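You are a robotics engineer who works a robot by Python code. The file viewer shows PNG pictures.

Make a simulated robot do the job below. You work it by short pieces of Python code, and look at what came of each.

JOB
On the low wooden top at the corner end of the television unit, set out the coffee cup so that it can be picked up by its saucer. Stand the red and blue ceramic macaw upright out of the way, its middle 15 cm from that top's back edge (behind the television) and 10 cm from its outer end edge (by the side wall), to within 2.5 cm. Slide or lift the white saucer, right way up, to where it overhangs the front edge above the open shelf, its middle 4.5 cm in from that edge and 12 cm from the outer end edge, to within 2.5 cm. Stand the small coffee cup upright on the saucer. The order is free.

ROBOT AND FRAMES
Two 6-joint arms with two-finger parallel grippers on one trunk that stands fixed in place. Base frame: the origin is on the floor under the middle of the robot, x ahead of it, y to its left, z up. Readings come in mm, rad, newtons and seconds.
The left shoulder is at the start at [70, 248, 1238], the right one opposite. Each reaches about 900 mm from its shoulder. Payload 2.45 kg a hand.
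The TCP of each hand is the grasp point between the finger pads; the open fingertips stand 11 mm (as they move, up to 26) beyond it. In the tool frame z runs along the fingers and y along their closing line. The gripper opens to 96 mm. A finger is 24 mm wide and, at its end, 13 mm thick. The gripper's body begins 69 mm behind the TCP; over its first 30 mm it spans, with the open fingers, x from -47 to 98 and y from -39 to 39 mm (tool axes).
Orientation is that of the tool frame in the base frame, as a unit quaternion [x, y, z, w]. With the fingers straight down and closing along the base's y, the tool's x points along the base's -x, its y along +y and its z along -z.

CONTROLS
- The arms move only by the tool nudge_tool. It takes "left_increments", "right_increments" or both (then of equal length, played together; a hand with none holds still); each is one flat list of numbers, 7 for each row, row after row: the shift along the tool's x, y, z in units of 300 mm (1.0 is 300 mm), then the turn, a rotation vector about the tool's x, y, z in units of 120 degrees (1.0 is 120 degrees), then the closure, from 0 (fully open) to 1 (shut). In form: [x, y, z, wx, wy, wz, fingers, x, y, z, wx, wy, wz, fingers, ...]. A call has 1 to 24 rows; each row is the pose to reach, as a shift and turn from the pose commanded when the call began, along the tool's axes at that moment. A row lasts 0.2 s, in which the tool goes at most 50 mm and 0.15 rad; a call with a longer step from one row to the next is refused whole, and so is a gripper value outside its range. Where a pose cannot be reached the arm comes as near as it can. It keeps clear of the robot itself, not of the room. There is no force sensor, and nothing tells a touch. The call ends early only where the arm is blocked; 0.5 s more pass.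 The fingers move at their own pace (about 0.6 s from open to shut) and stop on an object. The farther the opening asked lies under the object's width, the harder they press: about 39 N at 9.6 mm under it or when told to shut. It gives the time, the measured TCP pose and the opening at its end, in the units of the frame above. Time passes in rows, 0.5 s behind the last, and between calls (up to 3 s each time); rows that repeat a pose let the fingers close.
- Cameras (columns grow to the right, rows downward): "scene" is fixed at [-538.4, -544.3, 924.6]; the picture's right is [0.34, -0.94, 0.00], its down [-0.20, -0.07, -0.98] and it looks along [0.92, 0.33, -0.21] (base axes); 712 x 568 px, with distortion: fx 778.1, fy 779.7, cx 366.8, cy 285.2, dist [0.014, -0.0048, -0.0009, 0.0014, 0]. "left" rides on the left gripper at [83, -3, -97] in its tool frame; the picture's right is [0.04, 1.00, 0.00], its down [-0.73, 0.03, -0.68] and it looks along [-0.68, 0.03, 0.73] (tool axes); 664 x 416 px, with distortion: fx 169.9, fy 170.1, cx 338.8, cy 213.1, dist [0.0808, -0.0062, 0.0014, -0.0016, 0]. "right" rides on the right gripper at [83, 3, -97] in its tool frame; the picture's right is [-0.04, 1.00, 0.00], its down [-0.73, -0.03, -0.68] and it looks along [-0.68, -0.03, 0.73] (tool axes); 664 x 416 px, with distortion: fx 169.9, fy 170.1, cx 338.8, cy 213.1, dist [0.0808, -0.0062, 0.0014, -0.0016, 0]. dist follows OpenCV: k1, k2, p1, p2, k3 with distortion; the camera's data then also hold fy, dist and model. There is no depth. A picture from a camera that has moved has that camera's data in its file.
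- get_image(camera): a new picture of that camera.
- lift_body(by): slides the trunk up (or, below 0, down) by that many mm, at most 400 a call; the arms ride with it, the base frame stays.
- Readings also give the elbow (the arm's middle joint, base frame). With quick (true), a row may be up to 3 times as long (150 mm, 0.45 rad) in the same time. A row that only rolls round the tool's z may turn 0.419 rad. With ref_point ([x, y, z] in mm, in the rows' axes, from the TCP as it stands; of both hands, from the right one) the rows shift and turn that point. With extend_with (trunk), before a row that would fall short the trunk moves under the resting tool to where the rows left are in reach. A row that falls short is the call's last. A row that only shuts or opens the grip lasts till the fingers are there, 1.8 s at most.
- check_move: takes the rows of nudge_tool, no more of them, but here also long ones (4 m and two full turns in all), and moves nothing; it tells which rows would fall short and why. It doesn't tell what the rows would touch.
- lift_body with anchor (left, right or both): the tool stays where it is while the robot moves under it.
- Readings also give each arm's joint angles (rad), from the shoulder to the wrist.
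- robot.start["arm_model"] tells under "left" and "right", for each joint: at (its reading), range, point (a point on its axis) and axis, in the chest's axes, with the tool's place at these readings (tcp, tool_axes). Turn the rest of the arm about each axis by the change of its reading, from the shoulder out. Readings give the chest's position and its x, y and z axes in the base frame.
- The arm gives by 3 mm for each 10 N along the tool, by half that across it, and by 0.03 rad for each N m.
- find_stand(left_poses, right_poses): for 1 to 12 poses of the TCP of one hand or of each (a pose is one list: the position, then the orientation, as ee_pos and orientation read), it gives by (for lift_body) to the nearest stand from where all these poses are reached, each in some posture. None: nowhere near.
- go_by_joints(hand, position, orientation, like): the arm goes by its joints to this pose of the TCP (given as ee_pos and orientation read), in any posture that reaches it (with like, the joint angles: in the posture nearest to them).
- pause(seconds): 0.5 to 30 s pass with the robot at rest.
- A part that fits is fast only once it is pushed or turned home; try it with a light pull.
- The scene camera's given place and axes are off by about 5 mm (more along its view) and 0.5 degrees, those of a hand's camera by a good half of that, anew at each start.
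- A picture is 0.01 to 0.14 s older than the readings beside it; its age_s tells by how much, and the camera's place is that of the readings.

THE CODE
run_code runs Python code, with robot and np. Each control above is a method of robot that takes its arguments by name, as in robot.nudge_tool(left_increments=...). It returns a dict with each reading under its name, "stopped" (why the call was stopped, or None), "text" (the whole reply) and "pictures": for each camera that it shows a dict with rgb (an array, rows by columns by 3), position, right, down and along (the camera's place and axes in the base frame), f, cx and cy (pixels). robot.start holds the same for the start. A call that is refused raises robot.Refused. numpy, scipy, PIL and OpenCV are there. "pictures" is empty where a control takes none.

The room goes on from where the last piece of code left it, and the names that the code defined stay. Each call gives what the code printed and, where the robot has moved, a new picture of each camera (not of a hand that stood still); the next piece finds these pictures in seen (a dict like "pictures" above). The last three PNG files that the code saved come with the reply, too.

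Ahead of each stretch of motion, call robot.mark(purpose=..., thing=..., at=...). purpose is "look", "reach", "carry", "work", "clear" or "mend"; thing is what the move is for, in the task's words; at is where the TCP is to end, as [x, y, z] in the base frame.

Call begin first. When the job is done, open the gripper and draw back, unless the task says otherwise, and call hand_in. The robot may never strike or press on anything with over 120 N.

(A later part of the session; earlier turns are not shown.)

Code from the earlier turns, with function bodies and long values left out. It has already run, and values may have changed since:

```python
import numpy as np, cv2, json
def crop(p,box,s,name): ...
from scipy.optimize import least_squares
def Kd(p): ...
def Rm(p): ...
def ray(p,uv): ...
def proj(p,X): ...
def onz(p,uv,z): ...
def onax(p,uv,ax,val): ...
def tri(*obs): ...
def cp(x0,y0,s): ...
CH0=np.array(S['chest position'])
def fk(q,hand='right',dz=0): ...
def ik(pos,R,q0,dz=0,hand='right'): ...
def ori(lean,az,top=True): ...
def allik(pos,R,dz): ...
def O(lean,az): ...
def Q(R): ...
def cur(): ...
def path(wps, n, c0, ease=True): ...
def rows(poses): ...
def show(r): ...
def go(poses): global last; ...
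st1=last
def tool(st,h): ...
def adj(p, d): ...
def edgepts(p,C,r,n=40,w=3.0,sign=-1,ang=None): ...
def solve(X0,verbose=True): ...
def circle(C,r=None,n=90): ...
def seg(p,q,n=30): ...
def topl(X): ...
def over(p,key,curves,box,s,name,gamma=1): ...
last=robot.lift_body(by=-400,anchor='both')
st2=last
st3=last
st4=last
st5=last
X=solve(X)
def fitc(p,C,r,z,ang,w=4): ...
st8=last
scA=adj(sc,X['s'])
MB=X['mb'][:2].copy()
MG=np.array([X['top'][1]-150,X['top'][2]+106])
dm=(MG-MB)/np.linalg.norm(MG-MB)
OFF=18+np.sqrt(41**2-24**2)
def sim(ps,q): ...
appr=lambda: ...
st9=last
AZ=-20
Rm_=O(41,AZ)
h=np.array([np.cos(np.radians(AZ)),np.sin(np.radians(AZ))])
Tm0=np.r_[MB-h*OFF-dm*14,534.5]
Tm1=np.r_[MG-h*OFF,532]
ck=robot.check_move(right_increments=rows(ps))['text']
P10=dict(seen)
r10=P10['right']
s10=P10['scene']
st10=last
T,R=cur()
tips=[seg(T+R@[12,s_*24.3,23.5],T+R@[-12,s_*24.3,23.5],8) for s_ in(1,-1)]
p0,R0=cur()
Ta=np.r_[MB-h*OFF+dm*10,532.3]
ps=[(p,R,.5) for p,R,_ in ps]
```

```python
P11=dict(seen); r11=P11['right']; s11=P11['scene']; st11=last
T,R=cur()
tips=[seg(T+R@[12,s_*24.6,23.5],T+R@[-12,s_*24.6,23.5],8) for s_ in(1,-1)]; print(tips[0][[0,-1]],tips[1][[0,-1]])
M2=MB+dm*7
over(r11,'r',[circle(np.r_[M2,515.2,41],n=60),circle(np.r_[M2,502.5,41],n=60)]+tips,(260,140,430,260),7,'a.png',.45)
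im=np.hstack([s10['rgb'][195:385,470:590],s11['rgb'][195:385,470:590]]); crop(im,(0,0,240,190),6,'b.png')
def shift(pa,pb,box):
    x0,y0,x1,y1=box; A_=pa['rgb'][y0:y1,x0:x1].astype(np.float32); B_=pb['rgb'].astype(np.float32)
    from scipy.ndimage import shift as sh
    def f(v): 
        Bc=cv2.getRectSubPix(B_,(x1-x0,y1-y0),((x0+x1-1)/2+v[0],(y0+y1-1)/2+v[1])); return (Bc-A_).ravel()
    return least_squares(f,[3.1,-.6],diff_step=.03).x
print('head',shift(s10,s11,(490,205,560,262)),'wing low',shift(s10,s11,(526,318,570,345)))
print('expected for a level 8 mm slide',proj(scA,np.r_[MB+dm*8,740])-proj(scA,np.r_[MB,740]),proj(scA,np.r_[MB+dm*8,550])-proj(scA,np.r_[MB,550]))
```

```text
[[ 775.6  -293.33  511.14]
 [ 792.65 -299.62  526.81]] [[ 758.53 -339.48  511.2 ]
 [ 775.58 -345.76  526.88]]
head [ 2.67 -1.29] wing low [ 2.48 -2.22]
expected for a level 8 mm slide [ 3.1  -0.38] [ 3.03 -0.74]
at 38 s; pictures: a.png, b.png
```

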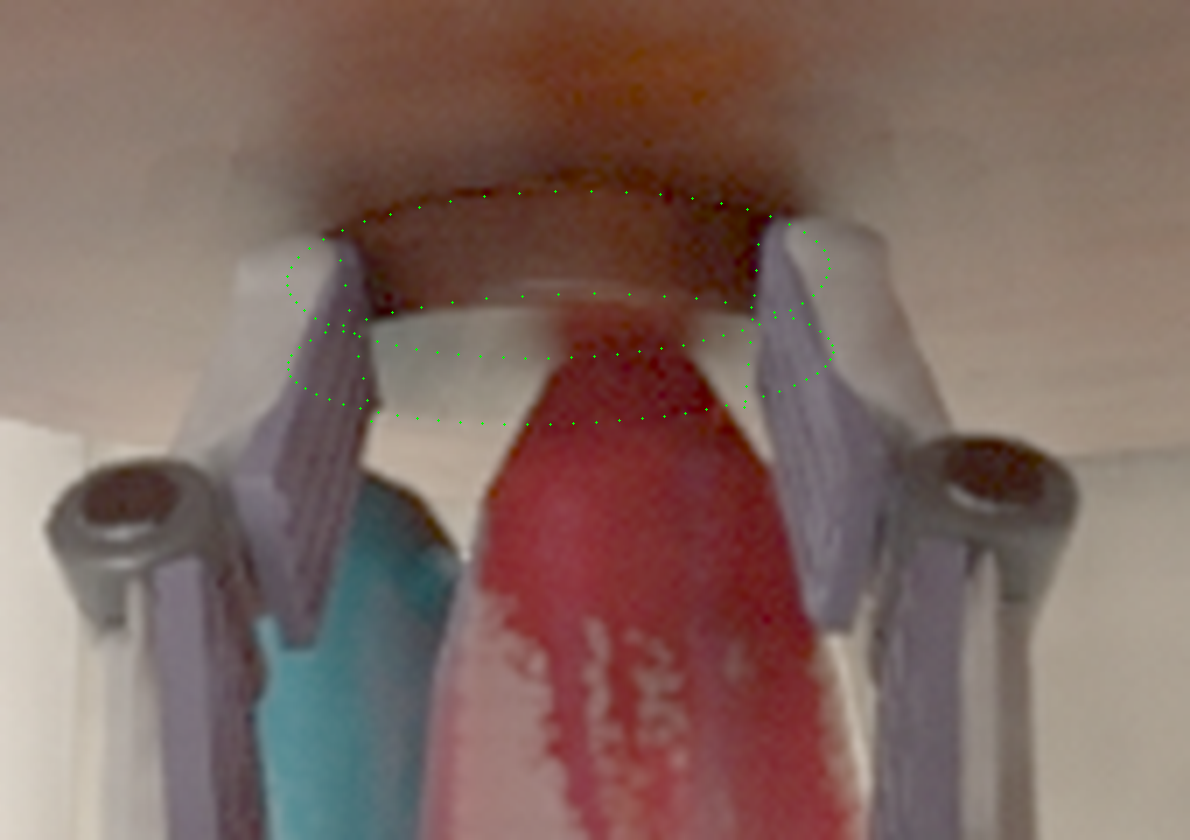

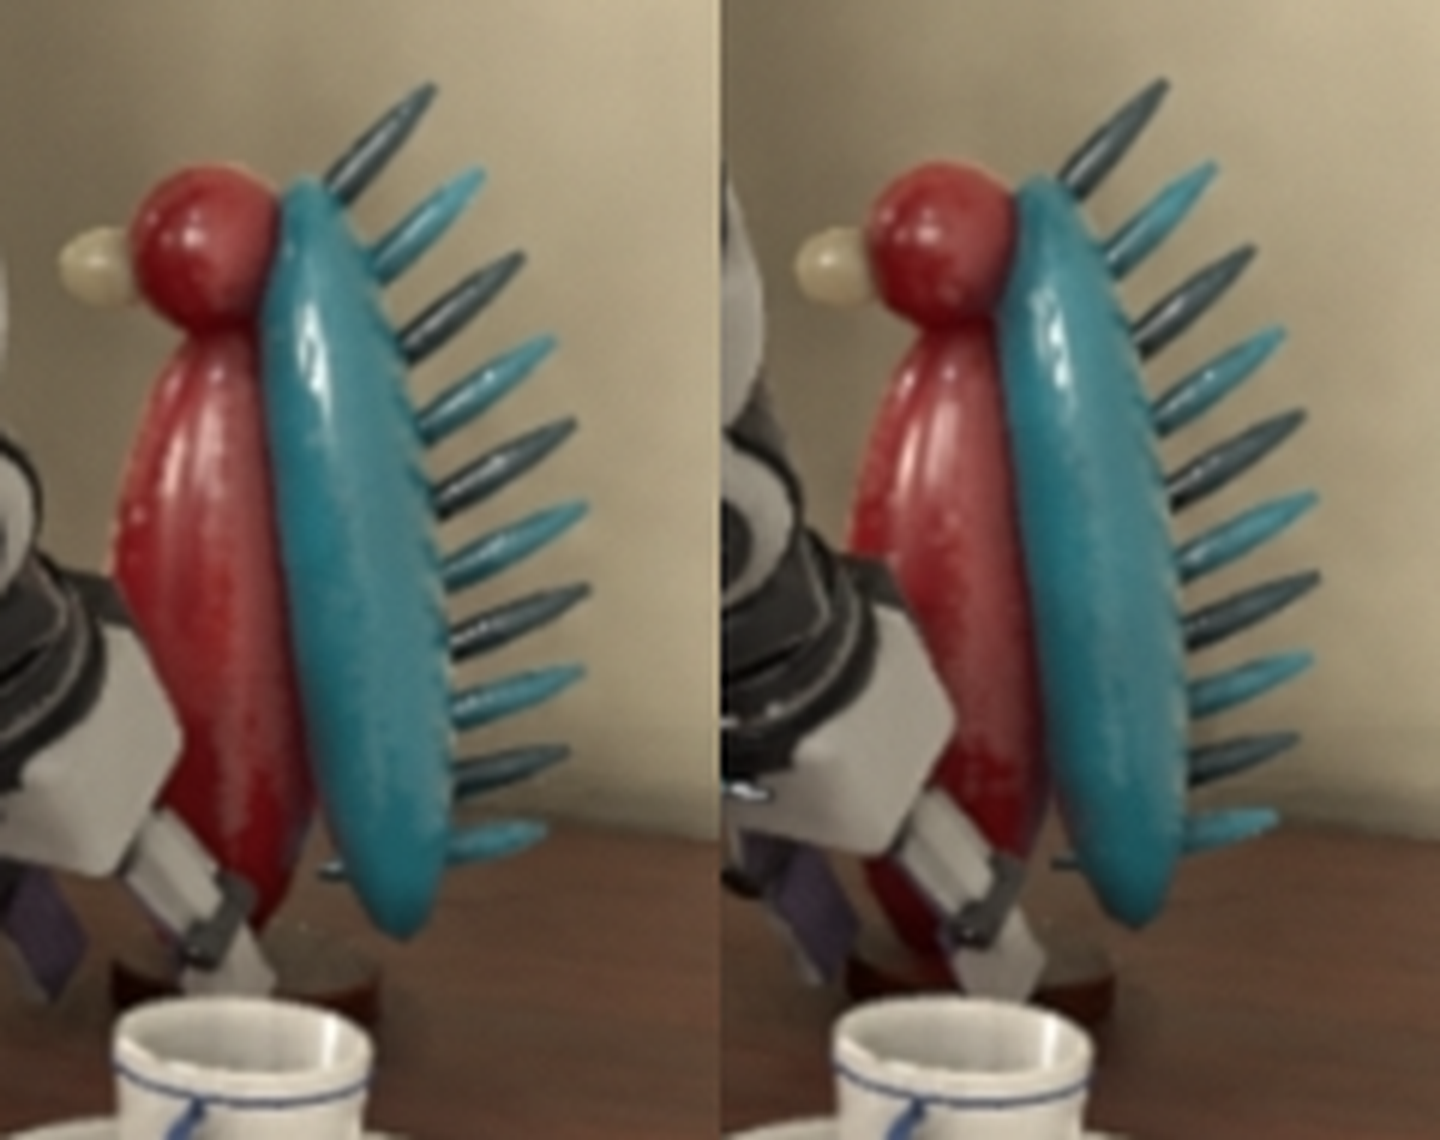

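```python
g=robot.get_image(camera='right'); print(g['text']); gp=g['pictures']['right']
for nm,p,st in(('10',r10,st10),('11',r11,st11),('now',gp,st11)):
    T,R=tool(st,'right'); print(nm,p['position'],(T+R@[83,3,-97]).round(1),p['along'])
for st in (st1,st2,st3,st4,st5,st8,st9,st10,st11):
    print(np.array(st['right_ee_pos'])-fk(st['right_joint angles'],dz=st['chest position'][2]-CH0[2])[0])
print(robot.check_move(right_increments=rows(path([(np.r_[Tm1[:2],532],Rm_,.5)],14,.5)))['text'])
```

```text
taken
10 [ 627.7 -257.2  551.5] [ 628.5 -256.9  551.4] [ 0.93 -0.36 -0.11]
11 [ 644.1 -266.4  553.6] [ 643.9 -267.6  556. ] [ 0.92 -0.37 -0.11]
now [ 644.1 -266.4  553.6] [ 643.9 -267.6  556. ] [ 0.92 -0.37 -0.11]
[ 5.67 -1.34 -3.67]
[ 3.56 -0.81 -4.05]
[ 1.65 -0.37 -2.86]
[ 2.65 -0.15 -3.09]
[ 2.18 -0.19 -2.58]
[ 1.91 -0.81 -2.16]
[ 3.11 -1.05 -1.56]
[ 3.58 -0.63 -4.53]
[ 2.34 -1.22 -2.5 ]
every row is in reach
at 38 s; pictures: scene
```

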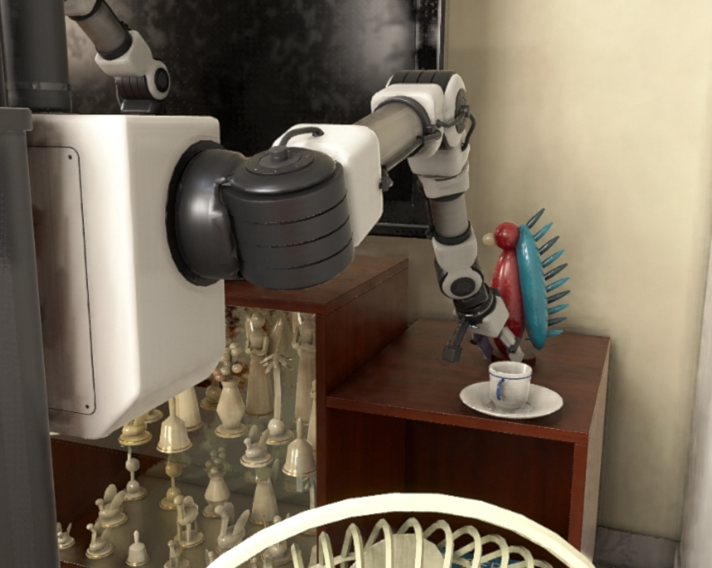

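```python
p0,R0=cur(); Te=np.r_[p0[:2]+(MG-np.array([808,-331])),p0[2]-2.2]; print(Te,Tm1)
ps=path([(np.r_[p0[:2]+dm*8,Te[2]],R0,.5),(Te,R0,.5)],16,.5); ps=[(p,R,.5) for p,R,_ in ps]
ck=robot.check_move(right_increments=rows(ps))['text']; print(ck)
if 'short' not in ck:
    robot.mark(purpose='carry',thing='red and blue ceramic macaw',at=Te.tolist()); go(ps)
```

```text
[ 837.26 -361.31  534.6 ] [ 835.91 -360.58  532.  ]
every row is in reach
stopped None t 41.9
  right_ee_pos [837.2, -360.7, 535.6]
  right_orientation [0.163, 0.922, -0.06, 0.346]
  right_opening 48.1
  right_joint angles [1.71, 0.11, 0.0, 0.805, -0.712, -0.253, 0.869]
  right_elbow [444.0, -290.5, 862.6]
  left_ee_pos [563.2, 249.2, 775.1]
  chest position [3.2, 0.3, 840.1]
at 42 s; pictures: scene, right
```

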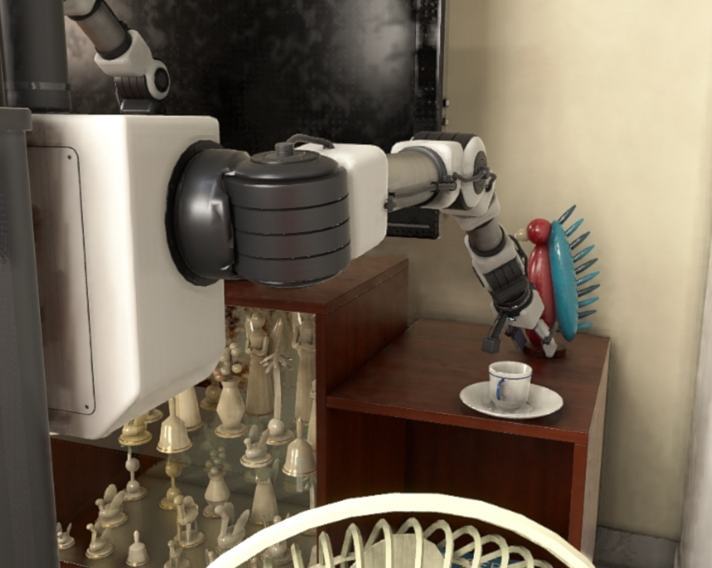

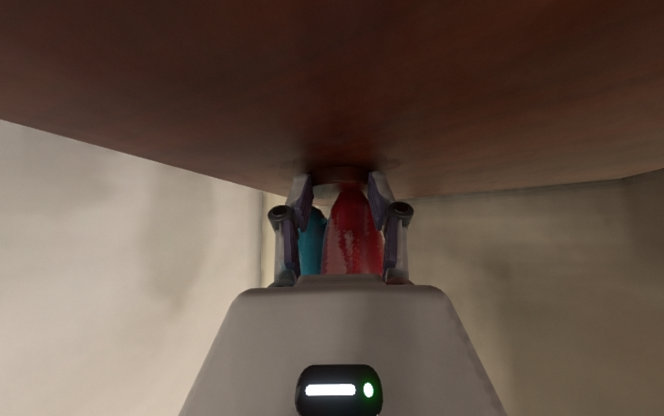

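```python
P12=dict(seen); r12=P12['right']; s12=P12['scene']; st12=last
over(s12,'s',topl(X)+[circle(np.r_[MG,515.2,41],n=50),circle(np.r_[MG,502.5,41],n=50)],(470,190,630,380),6,'a.png',.7)
over(r12,'r',topl(X)+[circle(np.r_[MG,515.2,41],n=60),circle(np.r_[MG,502.5,41],n=60)],(230,130,450,260),6,'b.png',.5)
```

```text
at 42 s; pictures: a.png, b.png
```

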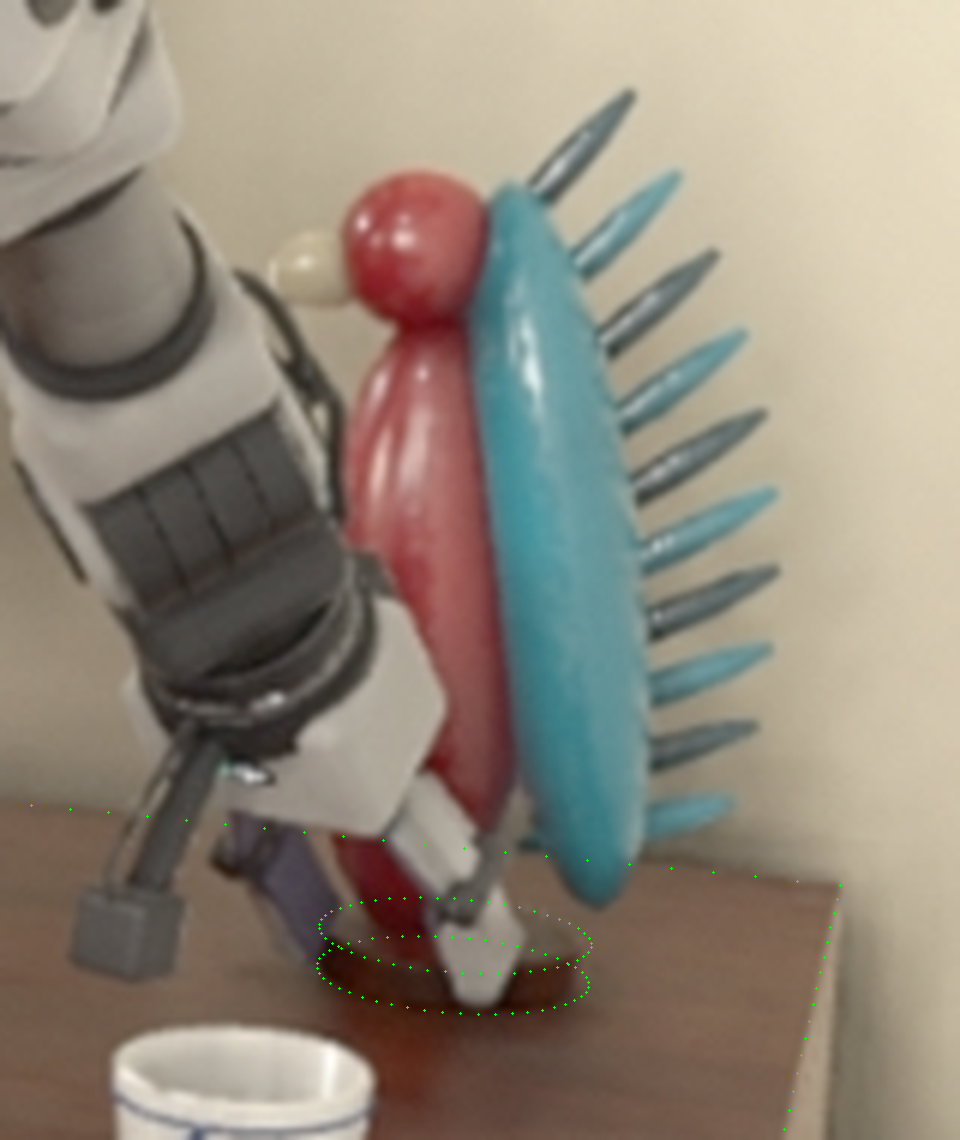

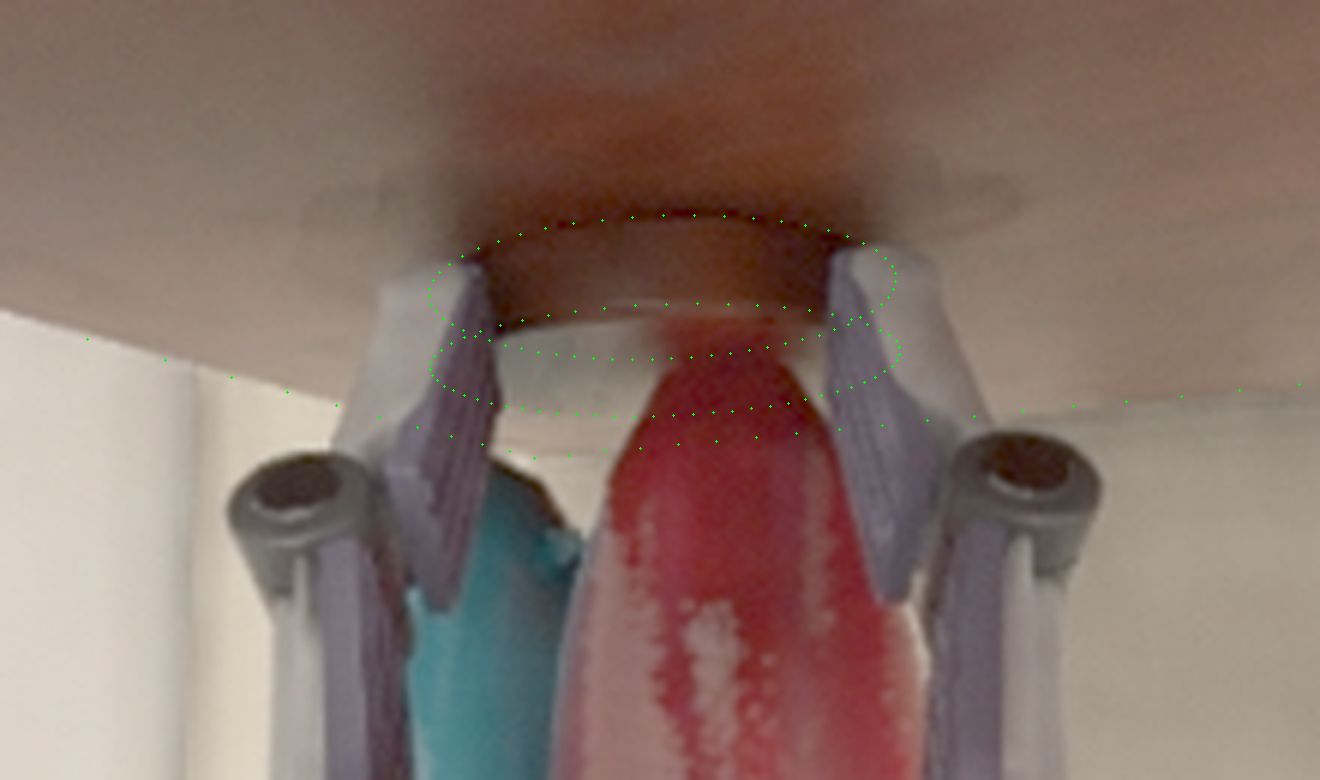

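```python
p0,R0=cur(); Tf=np.array([650,-350,700.])
ps=path([(p0+np.r_[-h*22,10],R0,.5),(np.r_[765,-338,590],O(33,-20),.3),(np.r_[700,-340,660],O(20,-20),0),(Tf,O(10,-20),0)],13,.5)
ps=[(p,R,.5 if i<4 else (0.25 if i==4 else 0.)) for i,(p,R,_) in enumerate(ps)]
q=sim(ps,np.array(last['right_joint angles']))
ck=robot.check_move(right_increments=rows(ps))['text']; print(ck)
if 'short' not in ck:
    robot.mark(purpose='clear',thing='red and blue ceramic macaw',at=Tf.tolist()); go(ps)
```

```text
[ 829. -358.  539.] 0.5 [ 0.85 -0.78 -0.24  0.94] 0.0 tv 88 cam [ 714. -316.  531.] r 159
[ 817. -353.  545.] 0.5 [ 0.96 -0.99 -0.21  1.15] 0.0 tv 85 cam [ 702. -311.  537.] r 150
[ 803. -348.  555.] 0.5 [ 1.07 -1.13 -0.2   1.3 ] 0.0 tv 81 cam [ 687. -306.  549.] r 138
[ 787. -342.  569.] 0.5 [ 1.15 -0.99 -0.22  1.17] 0.0 tv 77 cam [ 671. -300.  569.] r 127
[ 769. -338.  586.] 0.25 [ 1.22 -0.77 -0.25  0.95] 0.0 tv 79 cam [ 653. -296.  594.] r 115
[ 751. -338.  604.] 0.0 [ 1.28 -0.62 -0.3   0.79] 0.0 tv 85 cam [ 636. -296.  619.] r 102
[ 734. -339.  624.] 0.0 [ 1.33 -0.49 -0.36  0.65] 0.0 tv 92 cam [ 620. -297.  647.] r 90
[ 716. -339.  644.] 0.0 [ 1.36 -0.4  -0.43  0.55] 0.0 tv 98 cam [ 604. -298.  674.] r 80
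[ 699. -340.  661.] 0.0 [ 1.39 -0.34 -0.51  0.48] 0.0 tv 105 cam [ 589. -300.  698.] r 72
[ 683. -342.  675.] 0.0 [ 1.41 -0.3  -0.58  0.44] 0.0 tv 113 cam [ 574. -303.  719.] r 65
[ 668. -345.  686.] 0.0 [ 1.43 -0.28 -0.65  0.41] 0.0 tv 120 cam [ 562. -307.  736.] r 60
[ 657. -348.  695.] 0.0 [ 1.44 -0.27 -0.7   0.38] 0.0 tv 127 cam [ 553. -310.  749.] r 58
[ 650. -350.  700.] 0.0 [ 1.45 -0.26 -0.73  0.37] 0.0 tv 131 cam [ 547. -313.  757.] r 57
every row is in reach
stopped None t 44.8
  right_ee_pos [650.2, -350.0, 698.8]
  right_orientation [0.175, 0.981, -0.014, 0.087]
  right_opening 95.6
  right_joint angles [2.354, 0.206, 0.0, 1.471, -0.271, -0.71, 0.384]
  right_elbow [352.2, -322.1, 1079.0]
  left_ee_pos [563.9, 248.0, 774.3]
  chest position [3.6, -0.4, 840.0]
at 45 s; pictures: scene, right
```

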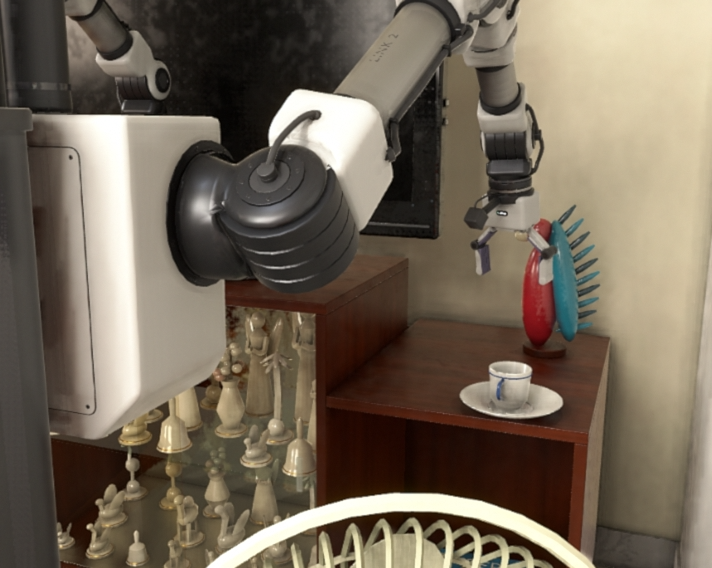

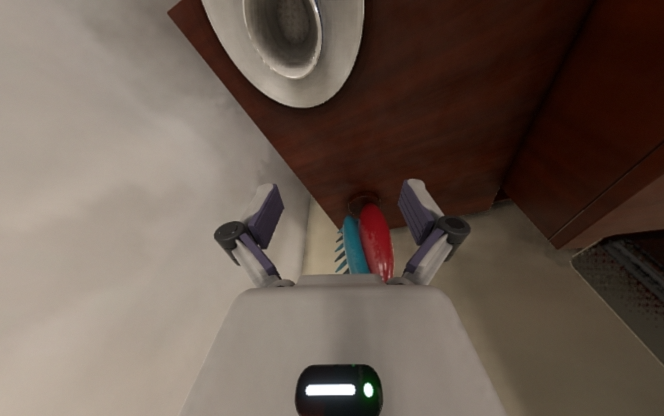

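```python
P13=dict(seen); r13=P13['right']; s13=P13['scene']
z=X['top'][4]; r13A=adj(r13,X['r'])
sa=fitc(r13,np.array([565,-368.]),75.5,523,np.arange(-70,71,10),5); sb=fitc(s13,np.array([565,-368.]),75.5,523,np.r_[np.arange(70,130,10),np.arange(230,300,10)],3); print(sa,sb)
print('saucer from front, end',sa[0][0]-X['top'][0],sa[0][1]-X['top'][2])
cu=fitc(r13,sa[0],31.5,567.5,np.arange(-70,71,10),4); print('cup',cu)
cur_=topl(X)+[circle(np.r_[MG,515.2,41],n=40),circle(np.r_[sa[0],523,75.5]),circle(np.r_[cu[0],567.5,31.5],n=40)]
over(r13,'r',cur_,(290,160,440,270),8,'a.png',.6); over(s13,'s',cur_,(440,290,630,450),7,'b.png',.7)
```

```text
(array([ 563.41, -368.52]), 15, np.float64(0.4545772069981666)) (array([ 570.51, -368.16]), 3, np.float64(2.500795335995207))
saucer from front, end 42.340535904510375 115.58818398270625
cup (array([ 566.39, -363.39]), 5, np.float64(0.20502207864482713))
at 45 s; pictures: a.png, b.png
```

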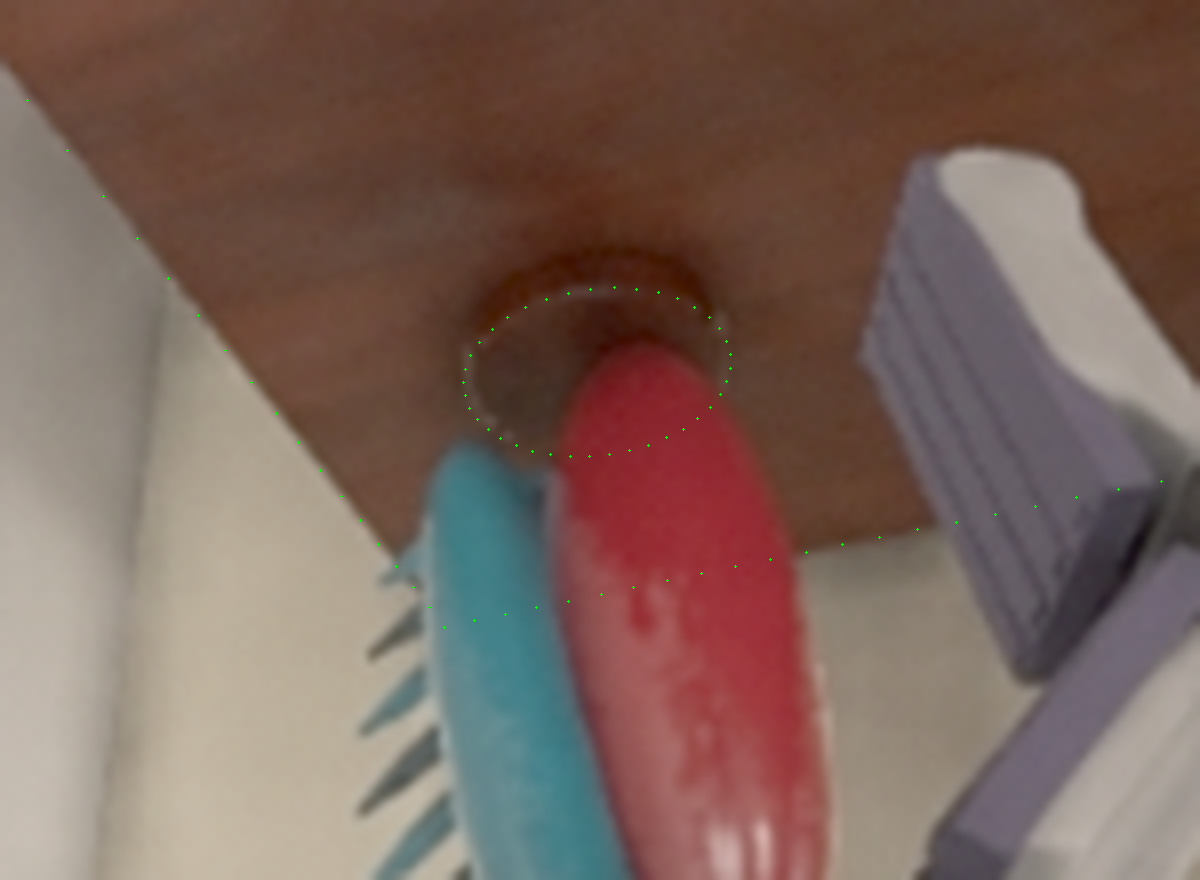

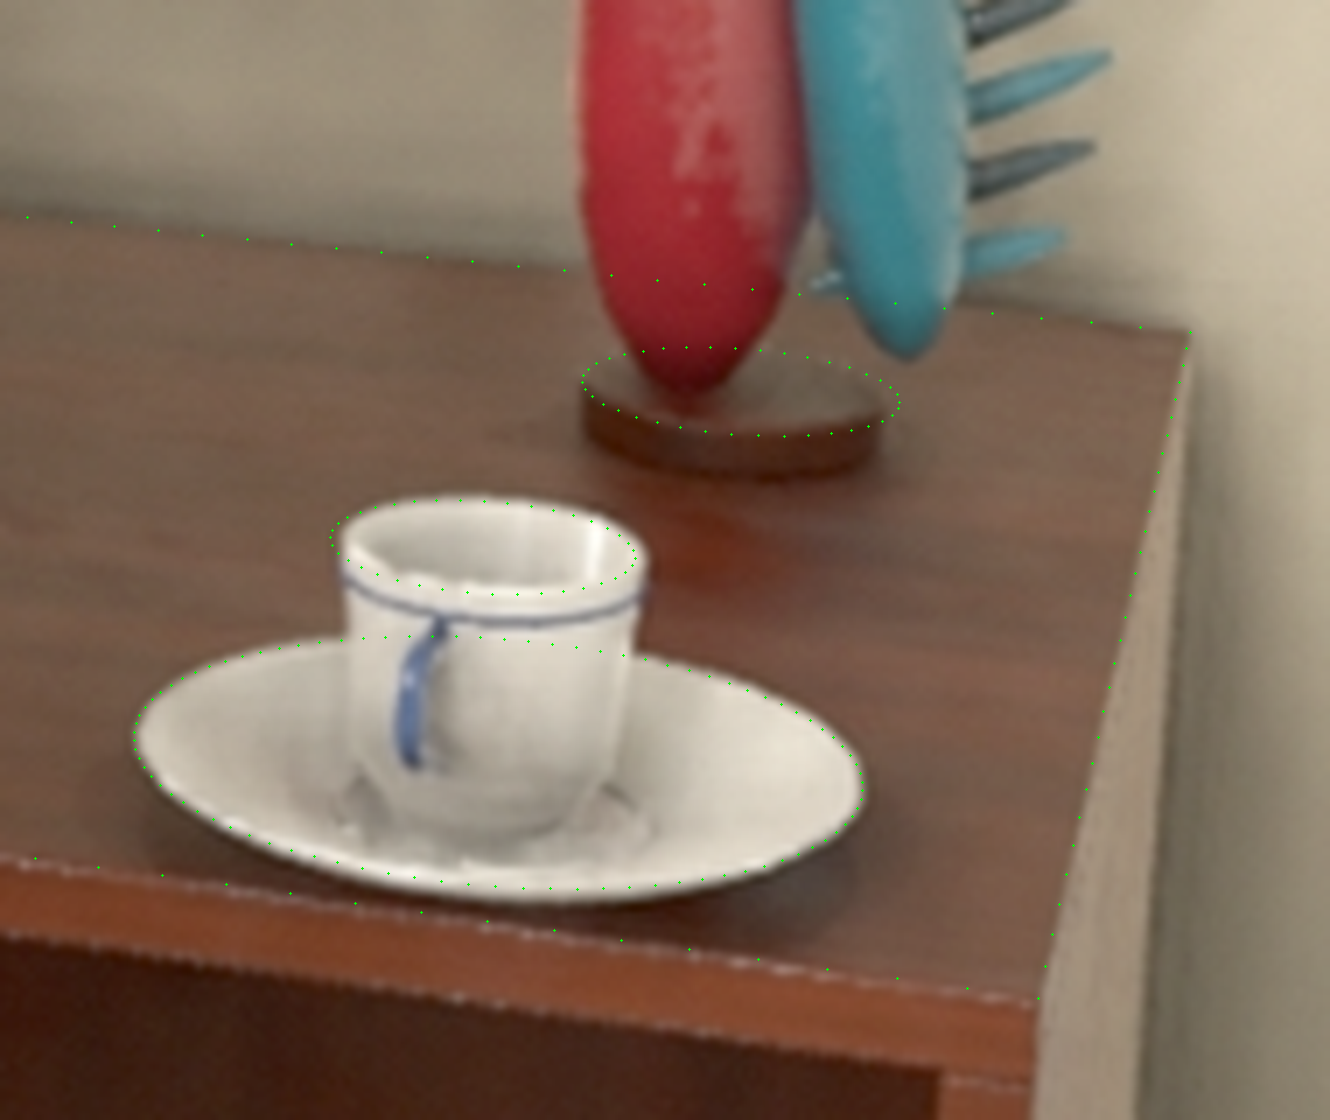

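Request:
hand_in()

```text
Handed in.
```

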